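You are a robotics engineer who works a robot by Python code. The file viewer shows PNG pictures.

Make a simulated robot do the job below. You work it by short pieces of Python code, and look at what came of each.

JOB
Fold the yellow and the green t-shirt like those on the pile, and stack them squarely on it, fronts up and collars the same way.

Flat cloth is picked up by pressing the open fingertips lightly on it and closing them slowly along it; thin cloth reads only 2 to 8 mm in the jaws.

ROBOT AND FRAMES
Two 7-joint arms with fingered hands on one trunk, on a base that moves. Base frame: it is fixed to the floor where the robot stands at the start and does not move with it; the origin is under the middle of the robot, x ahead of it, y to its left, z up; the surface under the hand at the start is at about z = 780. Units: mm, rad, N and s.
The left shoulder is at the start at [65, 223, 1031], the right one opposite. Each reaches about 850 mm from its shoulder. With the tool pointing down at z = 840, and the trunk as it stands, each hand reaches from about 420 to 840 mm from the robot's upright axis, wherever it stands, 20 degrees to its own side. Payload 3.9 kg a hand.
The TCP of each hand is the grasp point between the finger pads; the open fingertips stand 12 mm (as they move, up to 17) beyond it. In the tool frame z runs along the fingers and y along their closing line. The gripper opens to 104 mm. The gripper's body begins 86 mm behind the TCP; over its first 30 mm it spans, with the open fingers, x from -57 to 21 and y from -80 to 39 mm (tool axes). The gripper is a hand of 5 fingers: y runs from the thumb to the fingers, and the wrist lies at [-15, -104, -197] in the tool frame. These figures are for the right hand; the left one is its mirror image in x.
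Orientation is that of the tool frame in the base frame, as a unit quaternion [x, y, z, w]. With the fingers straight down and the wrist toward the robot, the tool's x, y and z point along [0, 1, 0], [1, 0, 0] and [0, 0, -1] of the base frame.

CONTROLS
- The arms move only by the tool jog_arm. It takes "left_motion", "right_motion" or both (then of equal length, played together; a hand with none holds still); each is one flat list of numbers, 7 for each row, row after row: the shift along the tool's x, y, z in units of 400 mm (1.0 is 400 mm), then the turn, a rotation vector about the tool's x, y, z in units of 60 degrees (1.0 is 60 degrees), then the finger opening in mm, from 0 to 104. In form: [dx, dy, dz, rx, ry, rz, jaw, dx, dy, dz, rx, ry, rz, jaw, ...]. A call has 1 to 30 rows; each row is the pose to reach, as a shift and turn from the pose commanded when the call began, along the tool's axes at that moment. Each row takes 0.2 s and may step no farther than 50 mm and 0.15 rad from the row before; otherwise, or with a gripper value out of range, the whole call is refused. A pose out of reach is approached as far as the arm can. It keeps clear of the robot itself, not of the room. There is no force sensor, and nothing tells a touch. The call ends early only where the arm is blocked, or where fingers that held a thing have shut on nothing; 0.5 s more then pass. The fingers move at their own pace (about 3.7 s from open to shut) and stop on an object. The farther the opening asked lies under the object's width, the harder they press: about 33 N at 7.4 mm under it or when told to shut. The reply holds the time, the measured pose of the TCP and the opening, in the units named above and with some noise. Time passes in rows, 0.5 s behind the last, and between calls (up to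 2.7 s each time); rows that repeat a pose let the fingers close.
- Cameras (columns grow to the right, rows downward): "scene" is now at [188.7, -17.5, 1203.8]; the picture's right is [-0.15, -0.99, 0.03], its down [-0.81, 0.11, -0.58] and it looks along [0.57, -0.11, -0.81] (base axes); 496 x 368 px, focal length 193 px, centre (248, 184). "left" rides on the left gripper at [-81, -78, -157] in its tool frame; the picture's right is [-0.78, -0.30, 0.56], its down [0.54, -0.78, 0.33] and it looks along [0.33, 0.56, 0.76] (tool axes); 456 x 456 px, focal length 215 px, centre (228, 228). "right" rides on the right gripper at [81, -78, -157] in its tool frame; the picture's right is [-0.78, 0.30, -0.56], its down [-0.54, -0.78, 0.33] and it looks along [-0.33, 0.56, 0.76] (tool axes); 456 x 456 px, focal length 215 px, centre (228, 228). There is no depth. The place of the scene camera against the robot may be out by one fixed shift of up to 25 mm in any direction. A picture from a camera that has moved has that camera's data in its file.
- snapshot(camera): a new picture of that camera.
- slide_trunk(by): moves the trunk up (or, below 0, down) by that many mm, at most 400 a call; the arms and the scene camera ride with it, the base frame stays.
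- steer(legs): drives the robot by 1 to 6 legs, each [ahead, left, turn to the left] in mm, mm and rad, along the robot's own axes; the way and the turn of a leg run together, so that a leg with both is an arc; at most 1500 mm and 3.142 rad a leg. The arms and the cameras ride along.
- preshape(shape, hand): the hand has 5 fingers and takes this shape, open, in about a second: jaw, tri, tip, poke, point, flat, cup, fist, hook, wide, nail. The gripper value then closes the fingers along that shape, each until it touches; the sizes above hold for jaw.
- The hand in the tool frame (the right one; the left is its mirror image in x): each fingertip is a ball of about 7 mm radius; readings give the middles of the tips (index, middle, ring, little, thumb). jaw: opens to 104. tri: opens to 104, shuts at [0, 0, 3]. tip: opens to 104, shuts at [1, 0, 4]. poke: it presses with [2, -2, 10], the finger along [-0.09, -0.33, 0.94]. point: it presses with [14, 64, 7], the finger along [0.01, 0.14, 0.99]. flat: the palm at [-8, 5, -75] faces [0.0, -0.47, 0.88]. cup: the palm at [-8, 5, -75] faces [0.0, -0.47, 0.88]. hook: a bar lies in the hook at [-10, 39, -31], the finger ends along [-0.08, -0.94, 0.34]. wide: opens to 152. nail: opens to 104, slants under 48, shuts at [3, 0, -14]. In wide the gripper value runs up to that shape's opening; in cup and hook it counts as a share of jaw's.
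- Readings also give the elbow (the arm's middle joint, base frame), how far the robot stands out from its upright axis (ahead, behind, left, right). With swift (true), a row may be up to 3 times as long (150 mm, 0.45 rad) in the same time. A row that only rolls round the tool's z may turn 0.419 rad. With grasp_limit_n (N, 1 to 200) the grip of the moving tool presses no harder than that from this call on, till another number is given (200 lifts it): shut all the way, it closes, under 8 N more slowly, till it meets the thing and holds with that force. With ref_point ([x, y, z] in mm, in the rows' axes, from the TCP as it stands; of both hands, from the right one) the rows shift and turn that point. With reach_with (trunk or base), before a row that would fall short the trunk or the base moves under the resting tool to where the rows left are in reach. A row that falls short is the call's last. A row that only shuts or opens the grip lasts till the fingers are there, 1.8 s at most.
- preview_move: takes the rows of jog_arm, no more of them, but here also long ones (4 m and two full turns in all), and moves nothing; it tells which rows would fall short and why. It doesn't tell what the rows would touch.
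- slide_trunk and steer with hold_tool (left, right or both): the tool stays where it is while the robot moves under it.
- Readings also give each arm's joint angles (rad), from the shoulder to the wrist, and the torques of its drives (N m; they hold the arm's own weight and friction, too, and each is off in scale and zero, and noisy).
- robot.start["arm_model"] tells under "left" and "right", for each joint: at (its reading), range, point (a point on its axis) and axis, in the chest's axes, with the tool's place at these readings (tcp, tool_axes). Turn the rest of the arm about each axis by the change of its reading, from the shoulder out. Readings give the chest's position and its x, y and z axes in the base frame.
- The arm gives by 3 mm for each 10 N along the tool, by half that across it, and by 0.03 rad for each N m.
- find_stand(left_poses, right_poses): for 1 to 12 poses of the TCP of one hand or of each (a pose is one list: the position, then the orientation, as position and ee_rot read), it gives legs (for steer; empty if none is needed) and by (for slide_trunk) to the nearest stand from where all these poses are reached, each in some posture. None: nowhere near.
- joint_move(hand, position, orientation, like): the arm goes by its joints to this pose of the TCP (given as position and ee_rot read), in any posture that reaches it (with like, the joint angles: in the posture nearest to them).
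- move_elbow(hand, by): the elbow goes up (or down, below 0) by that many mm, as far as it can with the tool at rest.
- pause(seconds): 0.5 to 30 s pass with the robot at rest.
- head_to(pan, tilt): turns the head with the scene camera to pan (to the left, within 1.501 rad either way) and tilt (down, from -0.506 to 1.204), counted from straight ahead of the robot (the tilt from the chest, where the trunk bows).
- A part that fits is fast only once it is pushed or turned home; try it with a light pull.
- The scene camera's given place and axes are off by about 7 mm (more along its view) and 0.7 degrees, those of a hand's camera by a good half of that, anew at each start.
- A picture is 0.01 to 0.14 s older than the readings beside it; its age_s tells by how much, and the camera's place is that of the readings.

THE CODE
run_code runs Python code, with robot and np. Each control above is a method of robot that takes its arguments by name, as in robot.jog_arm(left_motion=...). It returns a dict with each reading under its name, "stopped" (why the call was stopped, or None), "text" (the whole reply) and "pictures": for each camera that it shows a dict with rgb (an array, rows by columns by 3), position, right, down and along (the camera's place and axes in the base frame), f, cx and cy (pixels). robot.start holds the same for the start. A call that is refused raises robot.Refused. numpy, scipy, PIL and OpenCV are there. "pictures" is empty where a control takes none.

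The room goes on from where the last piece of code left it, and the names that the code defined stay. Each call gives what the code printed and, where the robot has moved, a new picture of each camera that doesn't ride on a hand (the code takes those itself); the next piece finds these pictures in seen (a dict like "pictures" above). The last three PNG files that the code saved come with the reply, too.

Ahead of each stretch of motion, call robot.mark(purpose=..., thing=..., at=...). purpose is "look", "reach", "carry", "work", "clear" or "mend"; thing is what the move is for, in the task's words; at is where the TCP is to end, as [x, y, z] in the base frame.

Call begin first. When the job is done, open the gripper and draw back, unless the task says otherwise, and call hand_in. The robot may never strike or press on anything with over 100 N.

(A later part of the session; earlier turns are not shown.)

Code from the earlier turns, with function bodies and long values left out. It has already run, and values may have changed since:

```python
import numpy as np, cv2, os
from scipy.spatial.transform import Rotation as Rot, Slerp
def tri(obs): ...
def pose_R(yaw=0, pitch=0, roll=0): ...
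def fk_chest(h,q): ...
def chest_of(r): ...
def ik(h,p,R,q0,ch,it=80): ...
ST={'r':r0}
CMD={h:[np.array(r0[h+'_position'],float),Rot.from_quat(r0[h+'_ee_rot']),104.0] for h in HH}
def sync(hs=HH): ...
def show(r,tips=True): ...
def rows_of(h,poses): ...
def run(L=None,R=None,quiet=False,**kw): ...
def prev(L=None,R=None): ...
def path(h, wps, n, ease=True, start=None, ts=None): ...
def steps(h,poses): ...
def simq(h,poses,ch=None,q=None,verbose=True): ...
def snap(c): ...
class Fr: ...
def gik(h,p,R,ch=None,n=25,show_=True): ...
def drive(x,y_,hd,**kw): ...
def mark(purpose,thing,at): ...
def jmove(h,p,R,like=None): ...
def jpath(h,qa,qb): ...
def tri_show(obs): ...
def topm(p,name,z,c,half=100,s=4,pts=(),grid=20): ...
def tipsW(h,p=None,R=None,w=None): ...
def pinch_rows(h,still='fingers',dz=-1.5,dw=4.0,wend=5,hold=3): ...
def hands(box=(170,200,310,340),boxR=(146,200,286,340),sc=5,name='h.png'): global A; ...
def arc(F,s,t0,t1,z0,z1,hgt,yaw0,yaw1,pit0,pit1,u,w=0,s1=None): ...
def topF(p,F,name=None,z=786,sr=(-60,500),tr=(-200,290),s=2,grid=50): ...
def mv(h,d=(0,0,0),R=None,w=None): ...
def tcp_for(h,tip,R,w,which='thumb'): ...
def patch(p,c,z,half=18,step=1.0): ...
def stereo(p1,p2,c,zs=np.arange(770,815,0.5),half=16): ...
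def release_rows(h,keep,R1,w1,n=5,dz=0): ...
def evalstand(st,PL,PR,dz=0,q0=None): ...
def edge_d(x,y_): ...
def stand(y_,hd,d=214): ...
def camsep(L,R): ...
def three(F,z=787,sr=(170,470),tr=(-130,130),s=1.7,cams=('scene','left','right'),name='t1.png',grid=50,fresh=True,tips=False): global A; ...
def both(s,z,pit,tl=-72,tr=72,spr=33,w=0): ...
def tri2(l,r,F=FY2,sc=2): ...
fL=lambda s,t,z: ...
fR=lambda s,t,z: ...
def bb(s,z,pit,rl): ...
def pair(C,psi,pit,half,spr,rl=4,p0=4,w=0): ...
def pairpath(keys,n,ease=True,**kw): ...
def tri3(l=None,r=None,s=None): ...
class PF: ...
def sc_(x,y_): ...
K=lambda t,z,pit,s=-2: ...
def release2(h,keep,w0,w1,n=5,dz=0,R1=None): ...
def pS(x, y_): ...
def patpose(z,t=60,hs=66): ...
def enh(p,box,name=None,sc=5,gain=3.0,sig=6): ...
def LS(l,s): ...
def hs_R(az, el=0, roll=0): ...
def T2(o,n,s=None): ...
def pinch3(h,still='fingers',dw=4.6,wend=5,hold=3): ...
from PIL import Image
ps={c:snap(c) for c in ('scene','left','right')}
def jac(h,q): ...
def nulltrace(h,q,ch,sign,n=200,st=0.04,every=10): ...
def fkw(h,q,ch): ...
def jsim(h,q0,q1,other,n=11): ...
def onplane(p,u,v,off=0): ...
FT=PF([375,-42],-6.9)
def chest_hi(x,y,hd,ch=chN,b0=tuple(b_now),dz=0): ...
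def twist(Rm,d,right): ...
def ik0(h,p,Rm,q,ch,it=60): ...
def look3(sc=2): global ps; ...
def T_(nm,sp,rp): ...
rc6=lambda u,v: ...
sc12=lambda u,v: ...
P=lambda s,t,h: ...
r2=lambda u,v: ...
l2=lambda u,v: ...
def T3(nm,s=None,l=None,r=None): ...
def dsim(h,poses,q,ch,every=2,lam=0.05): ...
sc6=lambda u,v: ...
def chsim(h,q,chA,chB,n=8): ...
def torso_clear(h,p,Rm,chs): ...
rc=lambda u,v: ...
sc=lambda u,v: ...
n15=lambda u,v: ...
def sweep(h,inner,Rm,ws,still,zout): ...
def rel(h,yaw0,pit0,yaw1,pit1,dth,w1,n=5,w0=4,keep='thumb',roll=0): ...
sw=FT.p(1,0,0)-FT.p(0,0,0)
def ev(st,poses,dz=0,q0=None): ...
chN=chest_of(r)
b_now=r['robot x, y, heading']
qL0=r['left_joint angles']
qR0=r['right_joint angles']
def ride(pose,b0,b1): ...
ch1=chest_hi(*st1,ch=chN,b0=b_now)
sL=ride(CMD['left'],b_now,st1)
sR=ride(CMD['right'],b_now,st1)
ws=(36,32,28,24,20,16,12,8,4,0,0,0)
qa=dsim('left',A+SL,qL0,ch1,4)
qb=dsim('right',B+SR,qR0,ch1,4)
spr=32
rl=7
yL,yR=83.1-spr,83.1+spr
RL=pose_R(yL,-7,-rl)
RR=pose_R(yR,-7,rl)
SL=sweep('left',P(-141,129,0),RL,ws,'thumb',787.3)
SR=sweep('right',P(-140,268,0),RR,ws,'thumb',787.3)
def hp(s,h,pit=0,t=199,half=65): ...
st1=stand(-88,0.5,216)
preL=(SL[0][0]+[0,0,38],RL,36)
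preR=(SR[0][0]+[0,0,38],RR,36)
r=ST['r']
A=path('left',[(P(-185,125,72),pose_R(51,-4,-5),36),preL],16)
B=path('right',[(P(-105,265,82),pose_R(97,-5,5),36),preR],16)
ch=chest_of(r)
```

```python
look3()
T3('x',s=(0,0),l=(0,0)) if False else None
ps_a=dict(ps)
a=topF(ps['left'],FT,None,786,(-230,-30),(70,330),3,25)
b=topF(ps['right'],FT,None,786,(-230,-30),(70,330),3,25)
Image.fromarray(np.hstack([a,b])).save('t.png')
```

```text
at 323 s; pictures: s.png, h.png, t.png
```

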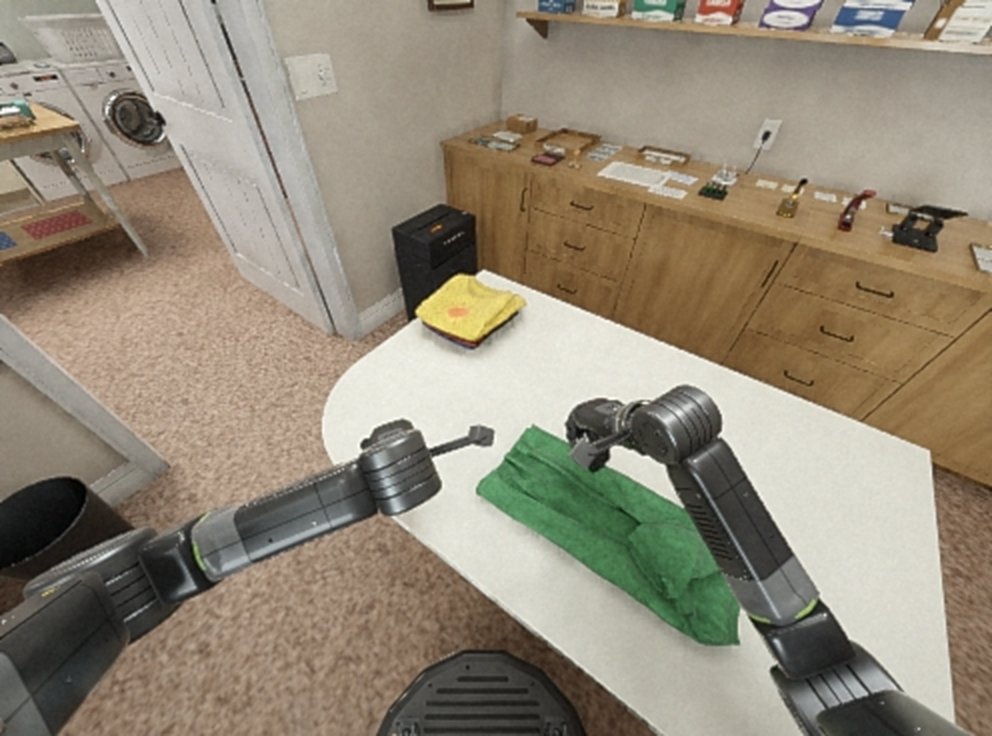

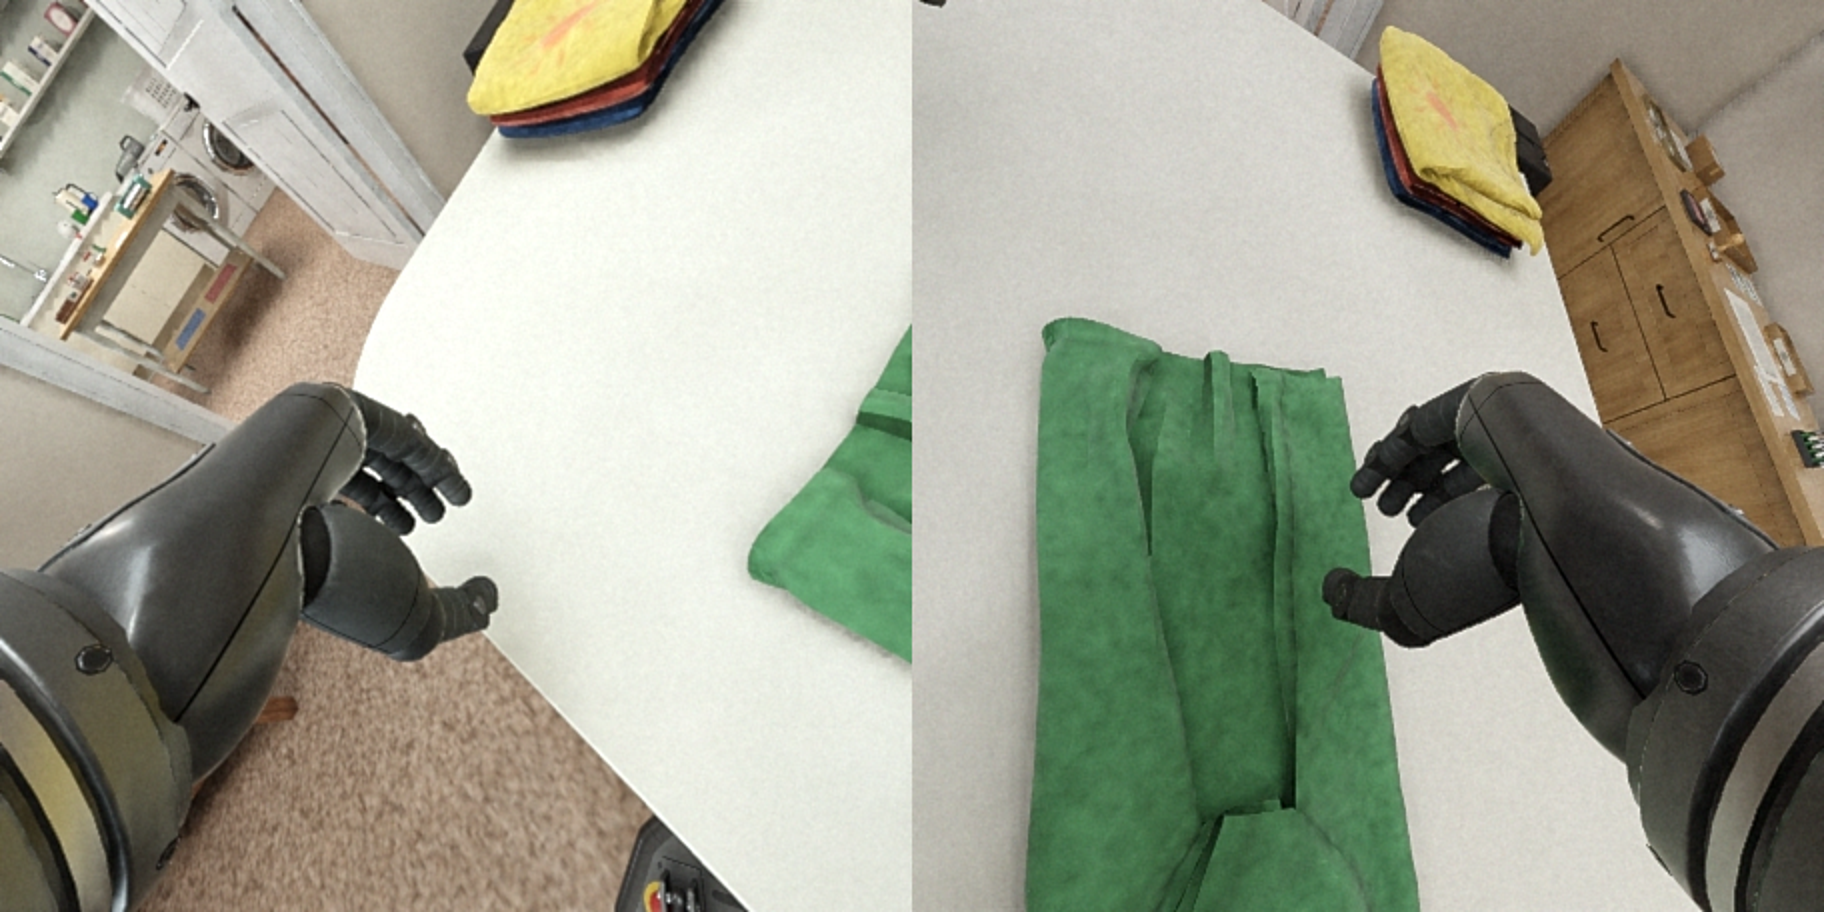

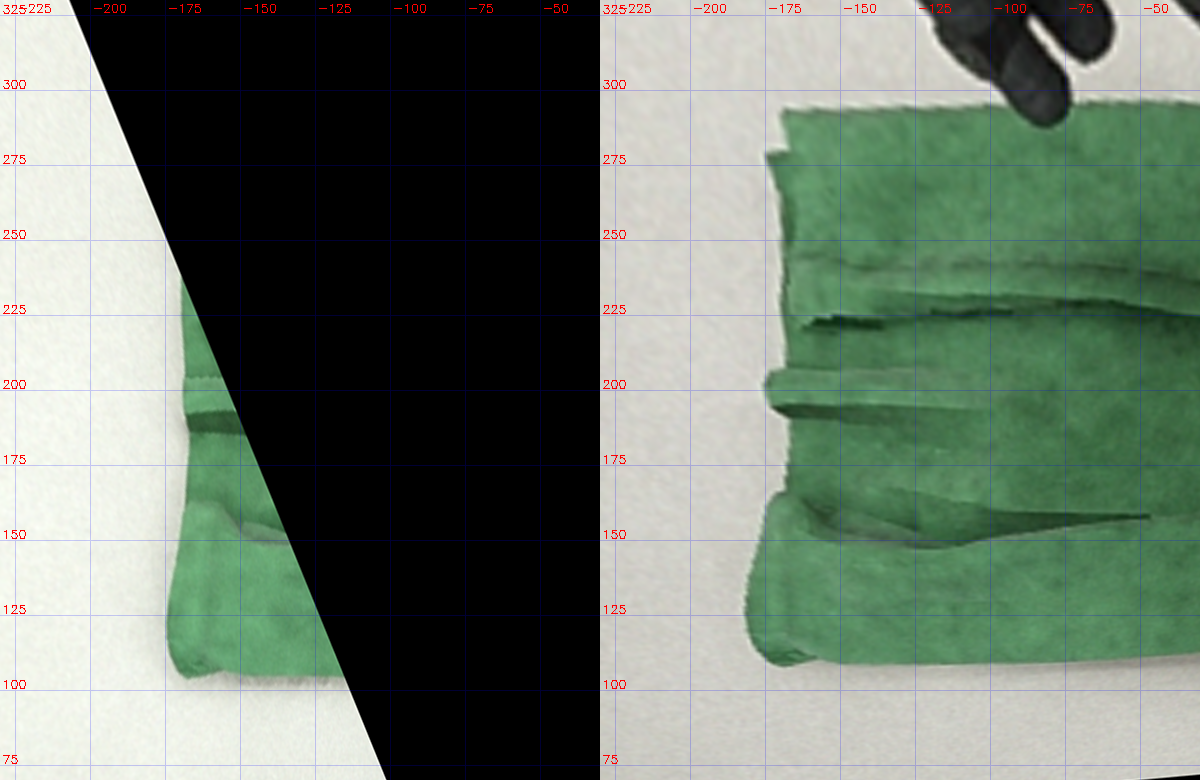

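```python
A=path('left',[(P(-185,125,70),pose_R(51,-4,-5),36),(SL[0][0]+[0,0,30],RL,36),SL[0]],22,ts=[0.42,0.75,1])
B=path('right',[(P(-105,265,80),pose_R(97,-5,5),36),(SR[0][0]+[0,0,30],RR,36),SR[0]],22,ts=[0.42,0.75,1])
print([int(camsep(a,b)) for a,b in zip(A,B)],steps('left',A),steps('right',B))
run(A,B); look3()
```

```text
[127, 125, 123, 121, 118, 114, 110, 105, 99, 93, 85, 78, 72, 70, 69, 69, 69, 69, 69, 69, 69, 69] (np.float64(12.442719673803516), 0.01886104480991565) (np.float64(14.548257753469832), 0.09586182155661664)
left  p=[536.3 102.6 795.8] d=[ 0.1 -0.5  1.2] dR=[0.004 0.001 0.001] w=34.8
   tips(tool) i,m,t [[-6.8, 24.0, 3.7], [10.0, 25.3, 4.7], [1.4, -26.6, 2.7]]  low z [783.1 780.  782.3 792.7 789.1]  q [0.627, 0.18, -1.145, 1.648, 0.11, -1.616, 1.55]  tau [8.76, -2.98, 3.36, 2.86, 0.08, 0.02, -0.05]
right p=[647.2  88.8 795.5] d=[0.1 0.2 0.9] dR=[ 0.001 -0.     0.   ] w=34.4
   tips(tool) i,m,t [[6.3, 24.7, 3.9], [-11.6, 24.0, 3.2], [-0.6, -25.9, 2.9]]  low z [782.4 781.1 781.  792.  788.7]  q [0.845, 0.148, -0.637, 0.883, 1.072, -1.442, -1.131]  tau [15.95, -0.3, 3.57, 4.16, 0.14, 0.23, -0.11]
t 327.8 base [156.1, -90.8, 0.496] chest [132.5, -103.1, 1227.9]
at 328 s; pictures: scene, s.png, h.png
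```

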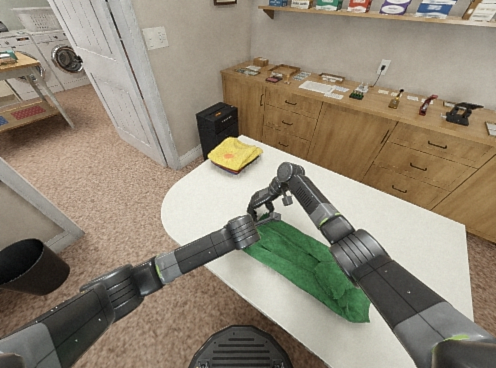

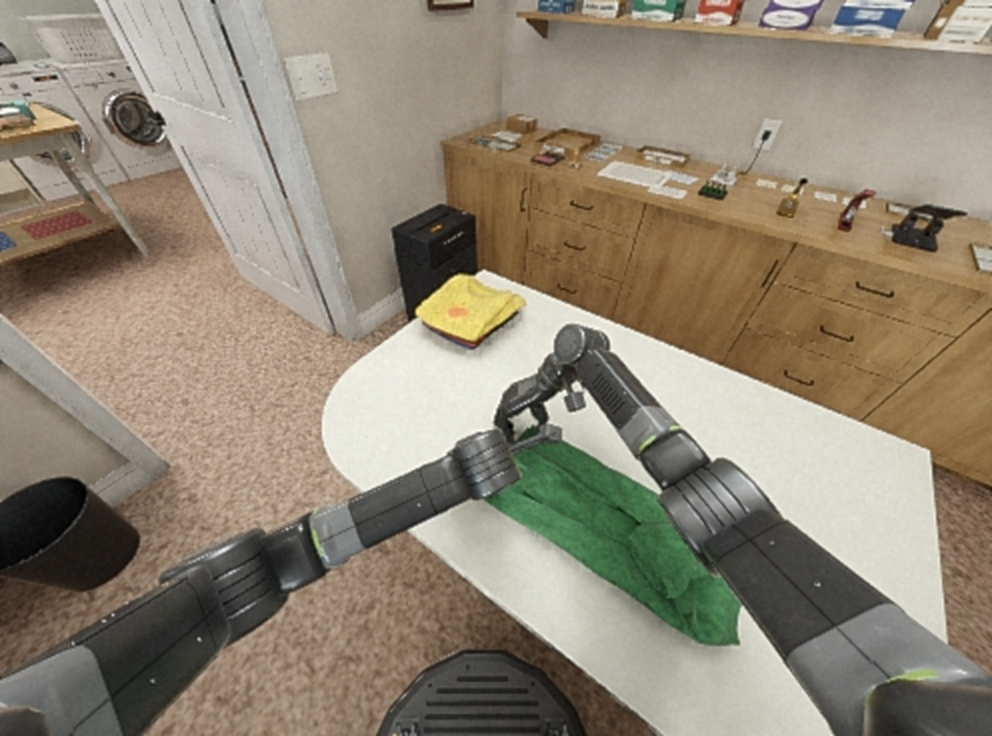

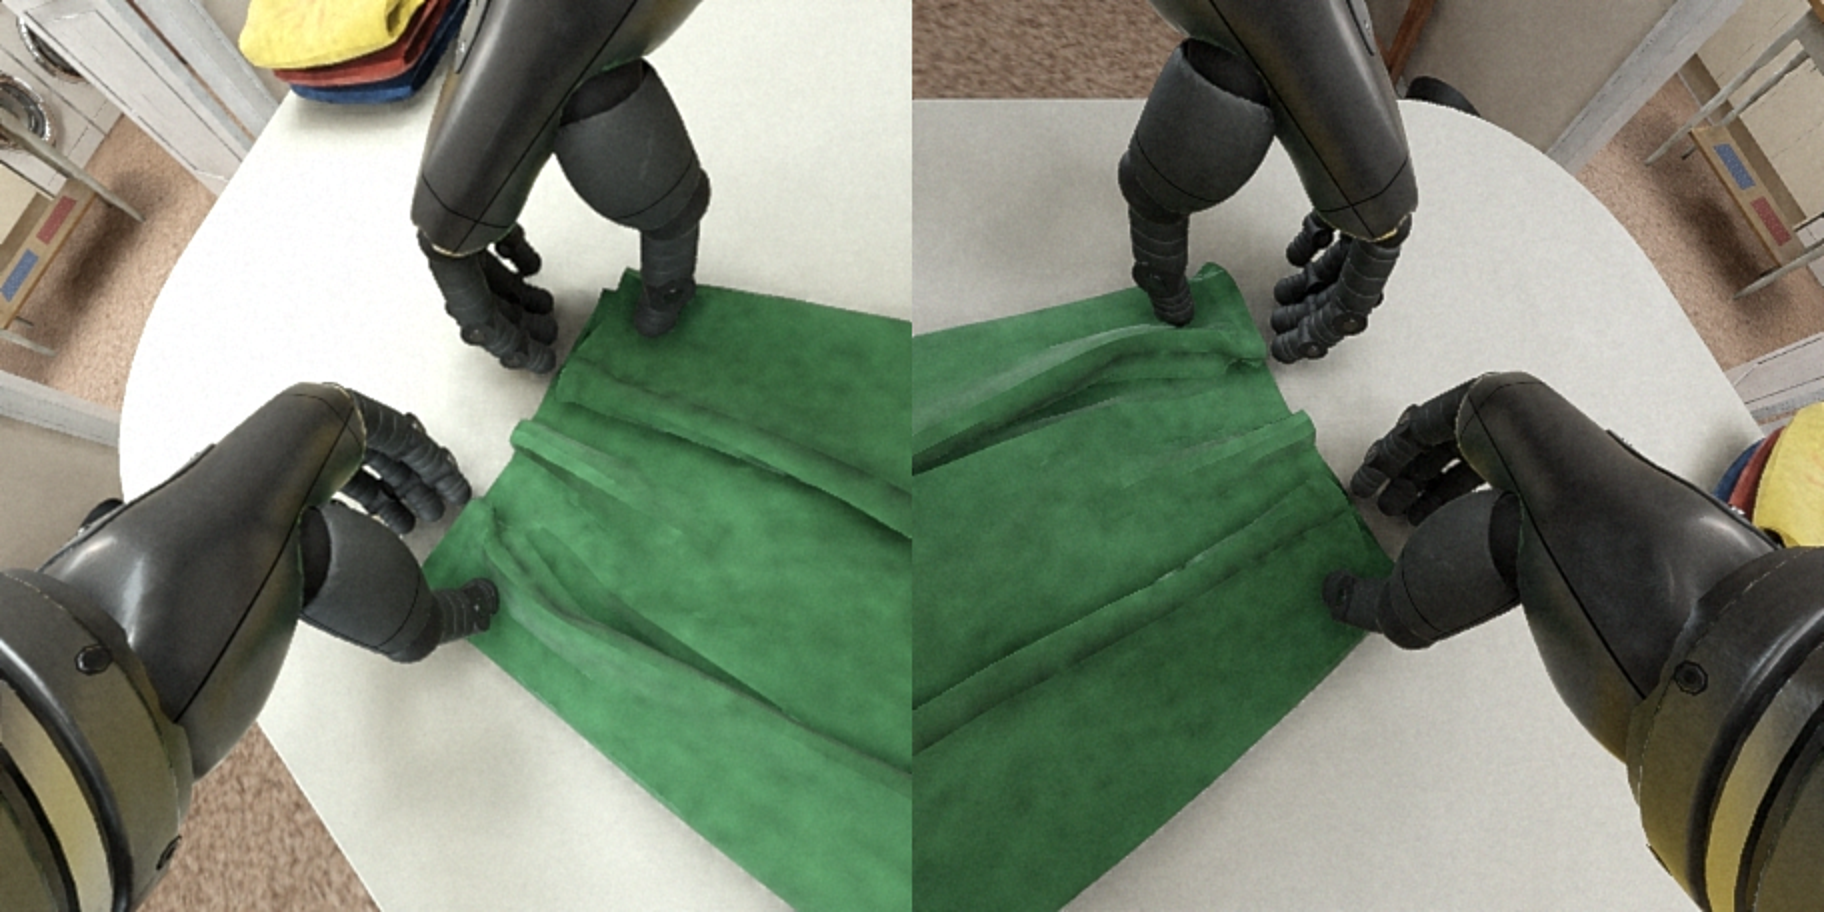

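```python
SL=sweep('left',P(-141,129,0),RL,ws[1:],'thumb',786.6); SR=sweep('right',P(-140,268,0),RR,ws[1:],'thumb',786.4)
run(SL,SR,grasp_limit_n=12); look3()
```

```text
left  p=[526.1  89.5 792.8] d=[ 0.5 -0.4  1. ] dR=[0.004 0.001 0.001] w=9.8
   tips(tool) i,m,t [[-5.9, 10.9, 2.9], [11.0, 9.8, 3.2], [-1.6, -4.4, 0.6]]  low z [782.3 780.2 781.6 791.  785.9]  q [0.6, 0.171, -1.161, 1.674, 0.084, -1.637, 1.571]  tau [7.89, -2.13, 3.29, 3.64, -0.07, 0.18, -0.04]
right p=[654.6  72.9 793. ] d=[ 0.3 -0.5  1.4] dR=[-0.001 -0.001 -0.001] w=8.8
   tips(tool) i,m,t [[6.1, 11.3, 2.9], [-11.8, 9.4, 3.3], [2.1, -3.0, 0.1]]  low z [782.5 780.2 781.5 791.6 786.5]  q [0.833, 0.18, -0.627, 0.897, 1.082, -1.452, -1.15]  tau [14.9, 0.74, 2.74, 3.92, -0.01, -0.04, -0.05]
t 330.5 base [156.1, -90.8, 0.496] chest [132.6, -103.1, 1227.9]
at 330 s; pictures: scene, s.png, h.png
```

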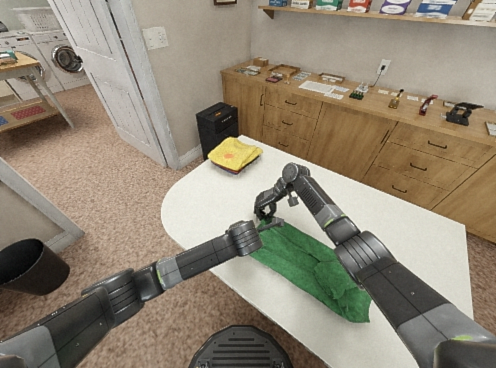

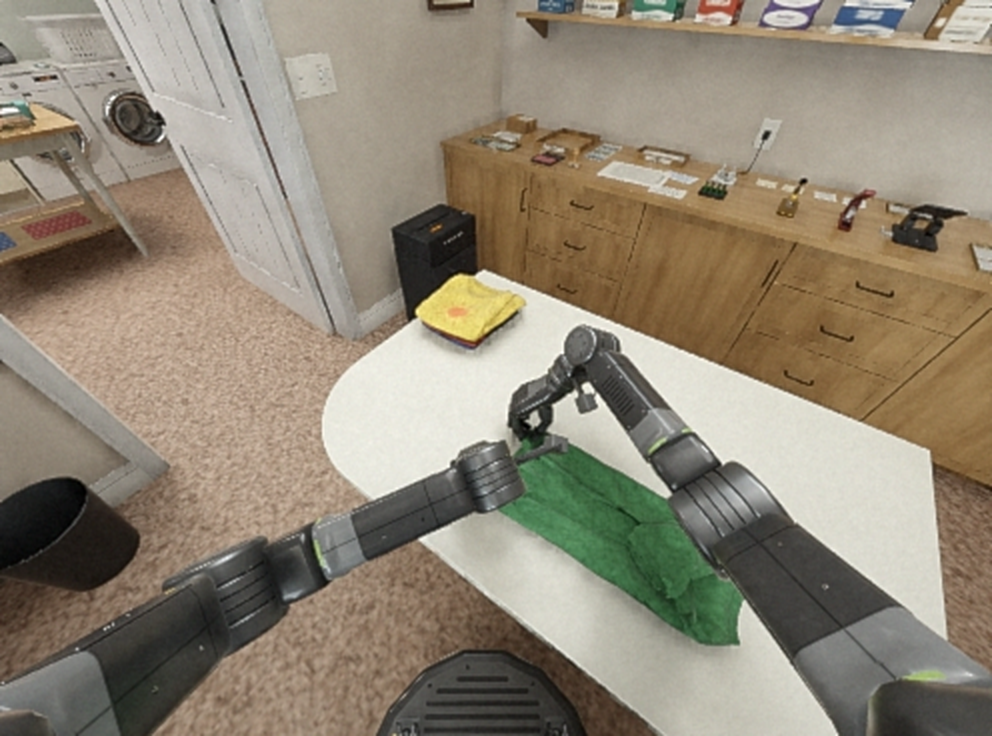

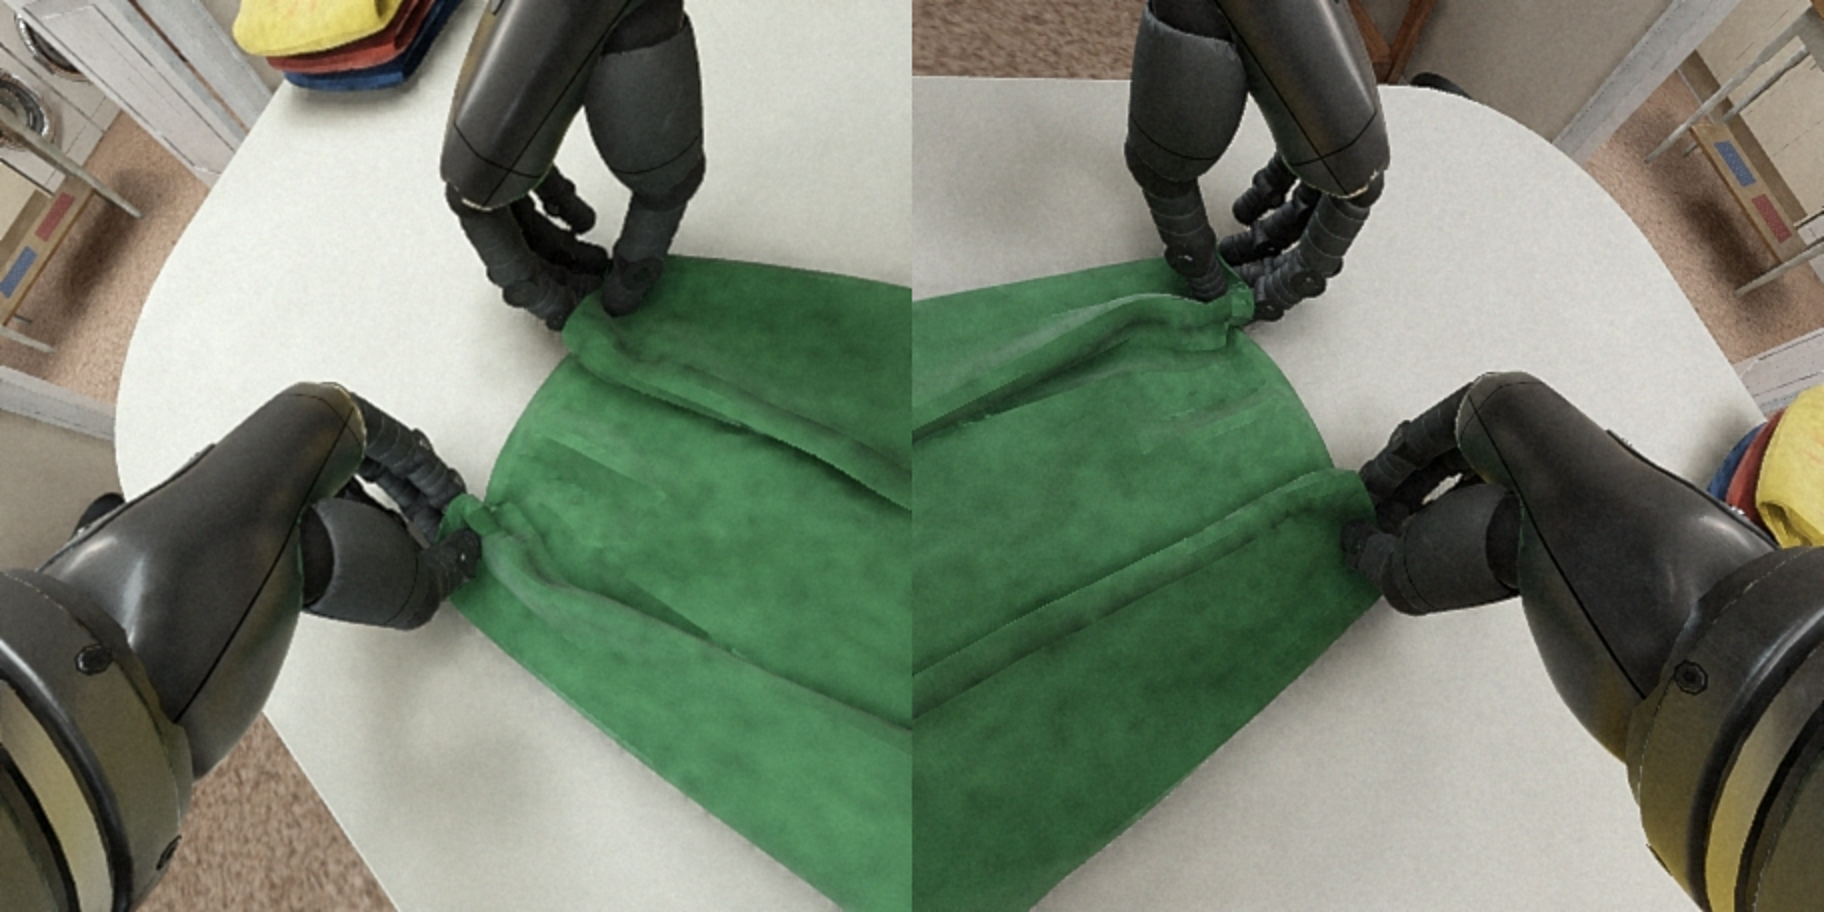

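```python
KH=dict(half=64.6,spr=spr,rl=rl,p0=-7)
def key(s,h,pit=0,t=198.7): return list(P(s,t,h))+[83.1,pit]
print([np.round(a[0]-CMD[h][0],1) for a,h in zip(pair(P(-148.4,198.7,11.7),83.1,0,**KH),('left','right'))])
A,B=pairpath([key(-148.4,11.7),key(-145,45),key(-130,92),key(-100,132)],13,**KH)
print(steps('left',A),steps('right',B))
mark('work','green t-shirt: fold the hem to the collar',pair(P(205,199,38),83.1,0,**KH)[0][0])
run(A,B); look3()
```

```text
[array([ 0.4, -0.7, -0.1]), array([-0. ,  0.3,  0.1])]
(np.float64(13.378846473726687), 2.8662335771926895e-17) (np.float64(13.378846473726687), 6.206941440966716e-17)
left  p=[519.3  40.9 912. ] d=[-0.8 -0.3  0. ] dR=[-0.002  0.001  0.001] w=8.8
   tips(tool) i,m,t [[-6.1, 8.8, 3.1], [11.0, 9.8, 3.2], [0.0, -6.2, 1.1]]  low z [901.6 899.3 901.3 911.2 904.7]  q [0.745, 0.037, -1.131, 1.869, 0.178, -2.011, 1.595]  tau [9.92, -3.83, 3.61, 3.64, -0.17, 0.02, 0.02]
right p=[647.6  25.  912.1] d=[-0.8 -0.6  0.1] dR=[-0.    -0.001  0.   ] w=2.2
   tips(tool) i,m,t [[6.1, 8.8, 4.4], [-11.2, 7.9, 4.1], [1.7, -5.5, 2.5]]  low z [900.4 898.7 901.  910.2 903.5]  q [0.831, 0.349, -0.539, 1.342, 1.175, -1.73, -0.895]  tau [16.51, 1.82, 4.81, 4.79, 0.62, 0.1, 0.1]
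t 334.3 base [156.2, -90.8, 0.496] chest [133.6, -103.5, 1227.4]
at 334 s; pictures: scene, s.png, h.png
```

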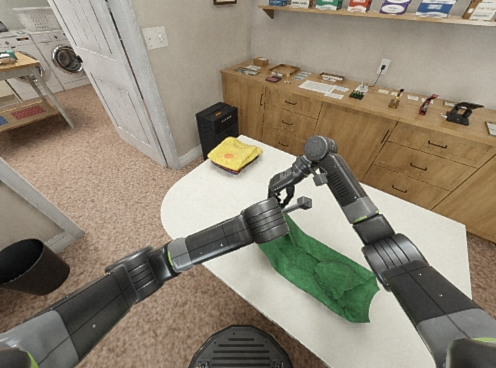

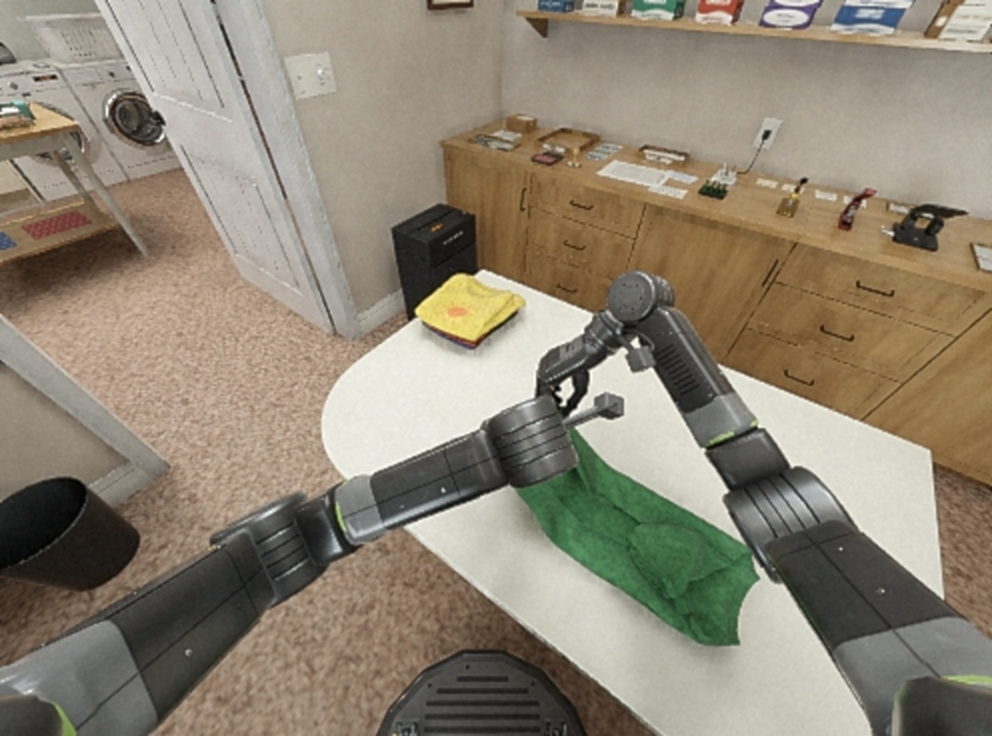

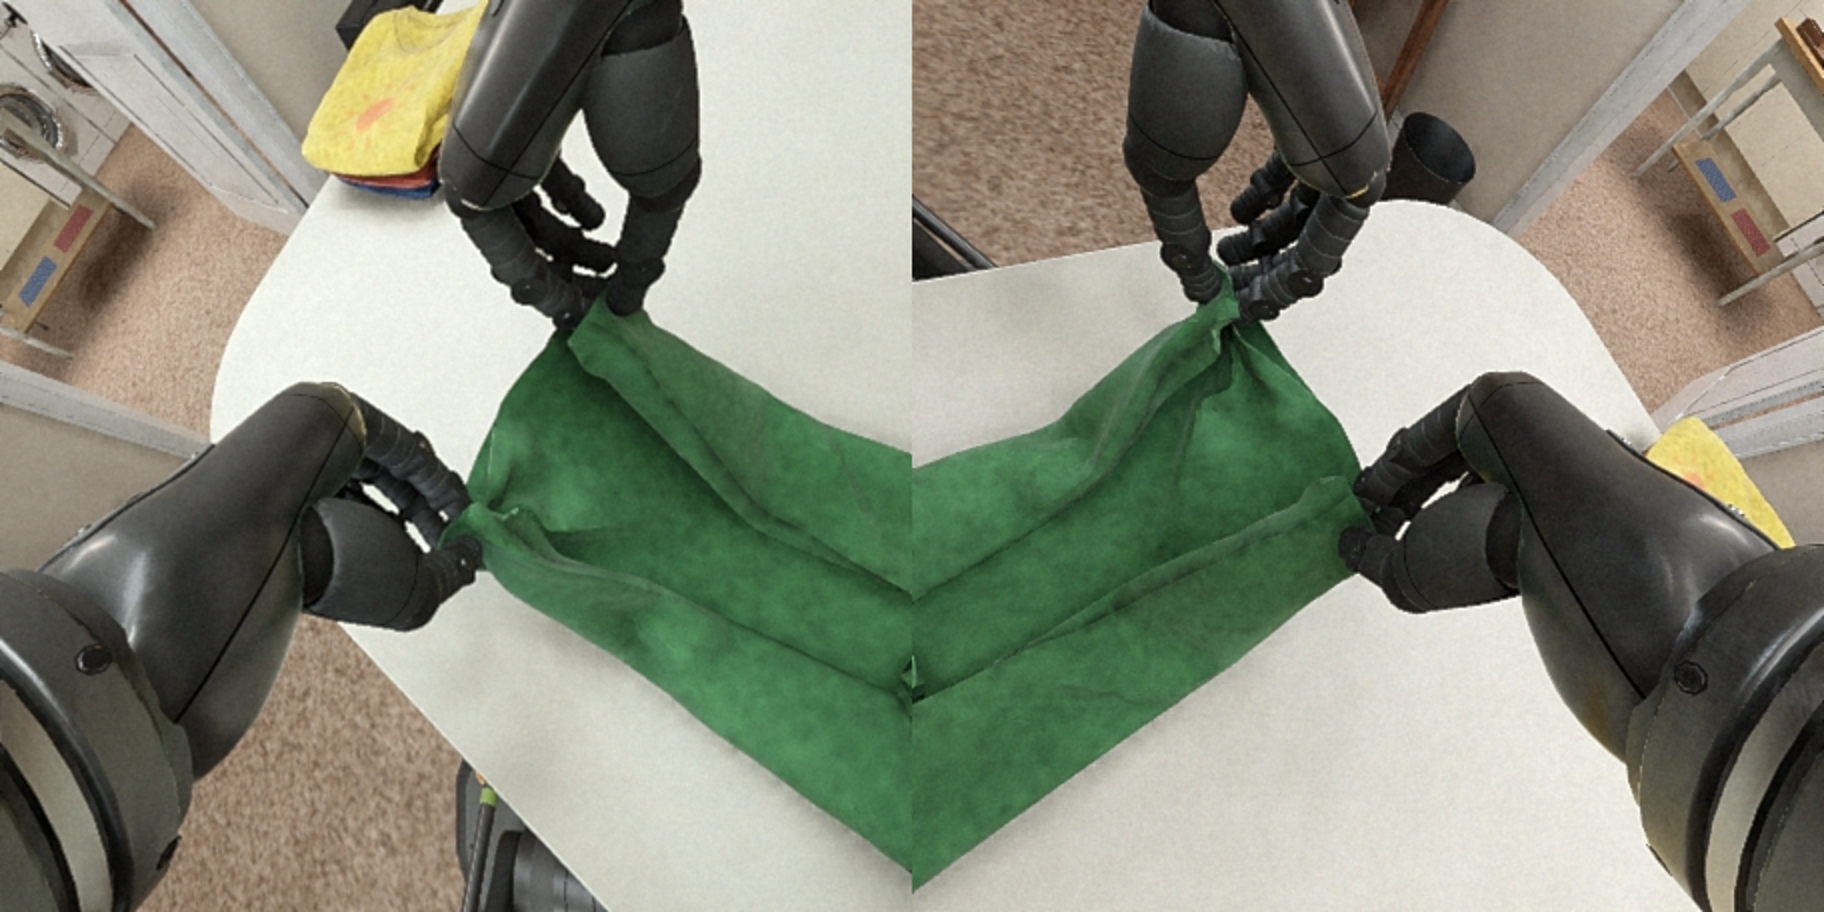

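```python
def zoom(c,x0,y0,x1,y1,k=6,g=0.6):
    a=ps[c]['rgb'][y0:y1,x0:x1].astype(float)/255
    return np.array(Image.fromarray((a**g*255).astype(np.uint8)).resize(((x1-x0)*k,(y1-y0)*k),Image.BICUBIC))
Image.fromarray(np.vstack([np.hstack([zoom('left',240,110,360,210),zoom('right',170,220,290,320)]),np.hstack([zoom('left',180,220,300,320),zoom('right',100,110,220,210)])])).save('z.png')
```

```text
at 334 s; pictures: z.png
```

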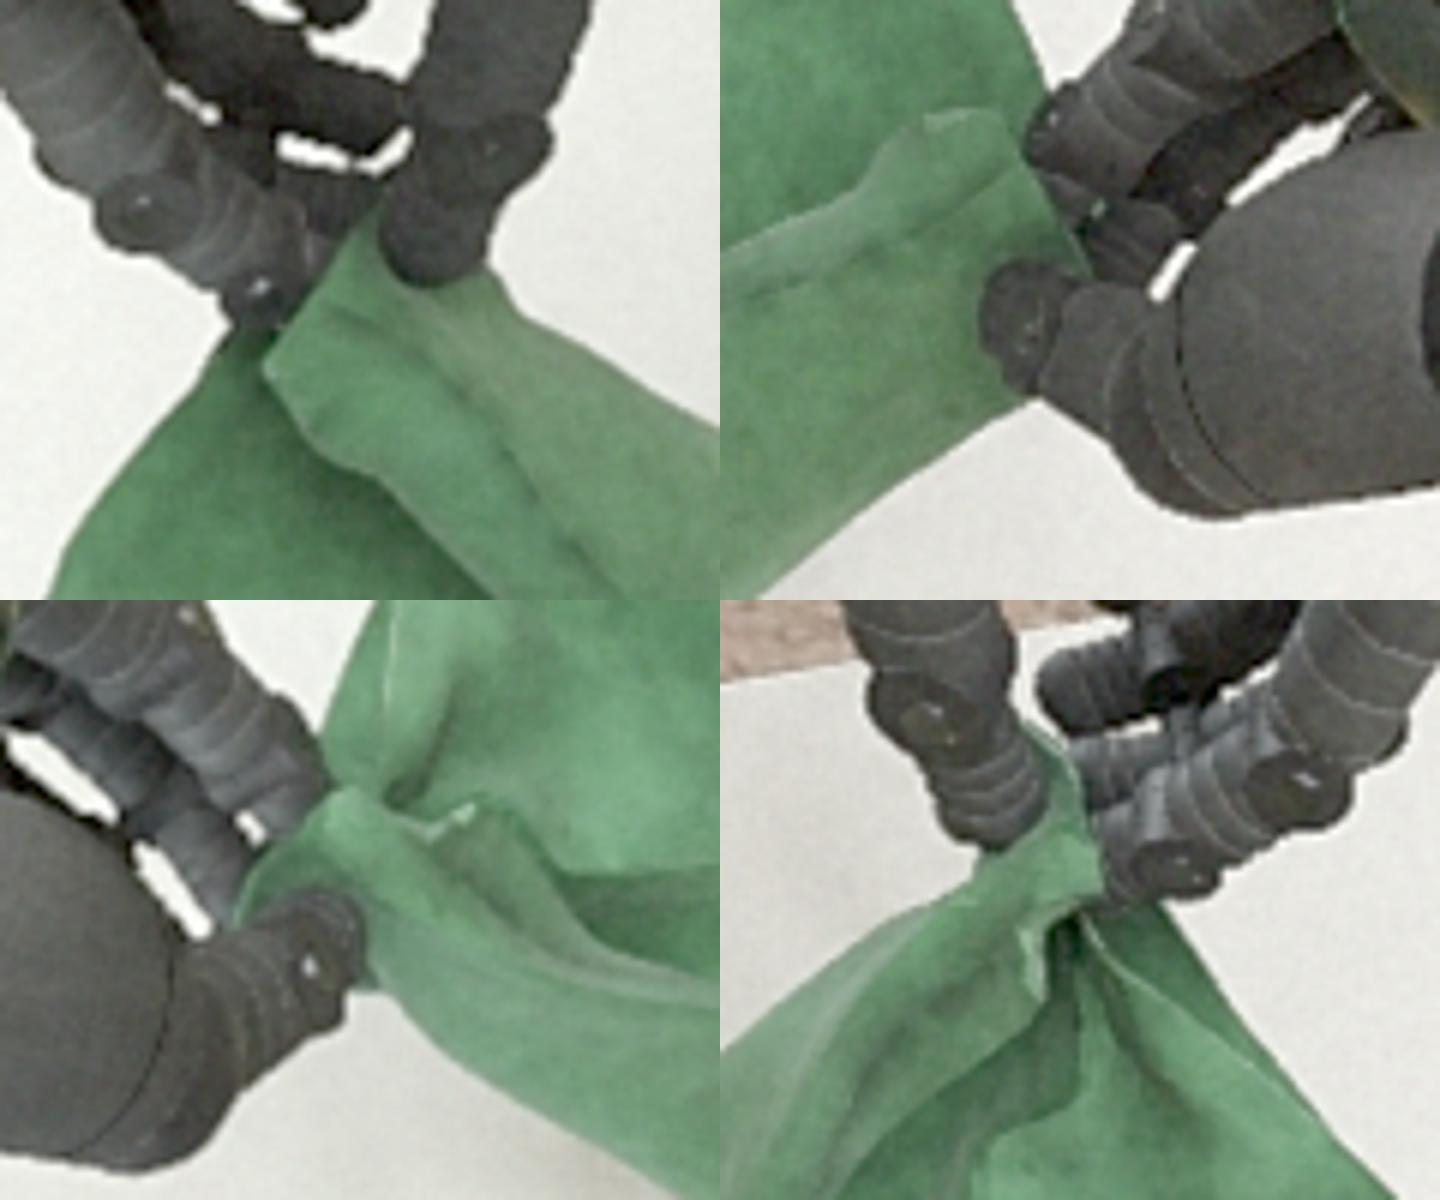

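```python
def curve3(cl,cr):
    cl=np.array(cl,float); cr=np.array(cr,float)
    u=np.linspace(0,len(cr)-1,200); crr=np.c_[np.interp(u,range(len(cr)),cr[:,0]),np.interp(u,range(len(cr)),cr[:,1])]
    for a in cl:
        best=min(((np.abs(tri([(ps['left'],*l2(*a)),(ps['right'],*r2(*b))])[1]).max(),tuple(b)) for b in crr))
        X,res=tri([(ps['left'],*l2(*a)),(ps['right'],*r2(*best[1]))]); print(a,np.round(best[1]),np.round(FT.st(X)),round(X[2]-780),round(best[0],1))
curve3([(555,335),(525,365),(500,400),(487,440),(474,480)],[(1245,320),(1262,325),(1290,365),(1325,410),(1348,445),(1360,480)])
```

```text
[555. 335.] [1304.  382.] [-80. 206.] 192 0.0
[525. 365.] [1347.  443.] [-126.  220.] 115 0.8
[500. 400.] [1344.  440.] [-158.  211.] 59 1.4
[487. 440.] [1312.  394.] [-141.  181.] 82 0.0
[474. 480.] [1259.  324.] [-106.  156.] 137 0.0
at 334 s; pictures: none, as the robot has not moved
```

```python
def avg(c,n=4):
    p=snap(c); a=p['rgb'].astype(float)
    for i in range(n-1): a+=snap(c)['rgb']
    p=dict(p); p['rgb']=(a/n).astype(np.uint8); return p
for c in ('left','right'): ps[c]=avg(c)
def zoom2(c,x0,y0,x1,y1,k=5,lo=20,hi=170):
    a=ps[c]['rgb'][y0:y1,x0:x1,1].astype(float); a=np.clip((a-lo)/(hi-lo),0,1)**0.8*255
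    return np.array(Image.fromarray(a.astype(np.uint8)).resize(((x1-x0)*k,(y1-y0)*k),Image.BICUBIC))
Image.fromarray(np.hstack([zoom2('left',210,130,380,320),zoom2('right',80,120,250,310)])).save('z.png')
```

```text
at 334 s; pictures: z.png
```

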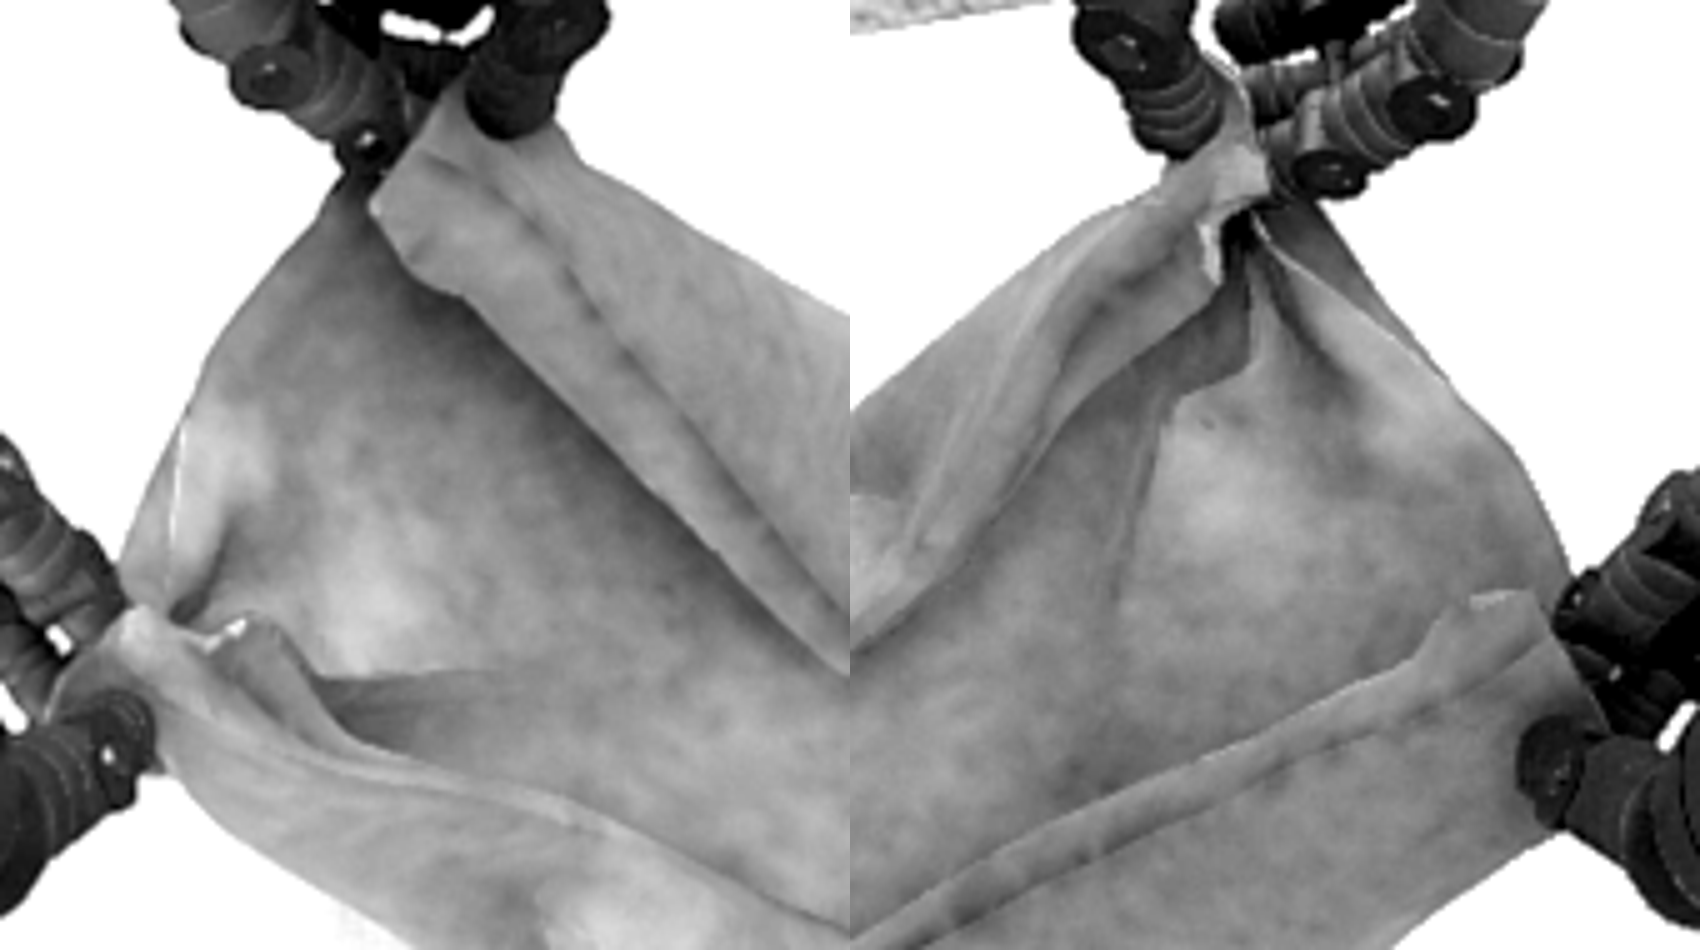

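```python
b=np.array(ST['r']['robot x, y, heading']); print(sw)
g=b[:2]+np.array(sw)[:2]*170
drive(g[0],g[1],b[2]); look3()
print(FT.st(CMD['left'][0]),FT.st(CMD['right'][0]))
```

```text
[-0.12  -0.993  0.   ]
left  p=[ 499.4 -127.9  912.5] d=[0. 0. 0.] dR=[0. 0. 0.] w=8.8
right p=[ 627.7 -143.5  912. ] d=[0. 0. 0.] dR=[0. 0. 0.] w=2.2
t 336.6 base [135.7, -260.0, 0.501] chest [113.5, -272.4, 1227.5]
[ 70.3 133.8] [ 70.4 263.1]
at 337 s; pictures: scene, s.png, h.png
```

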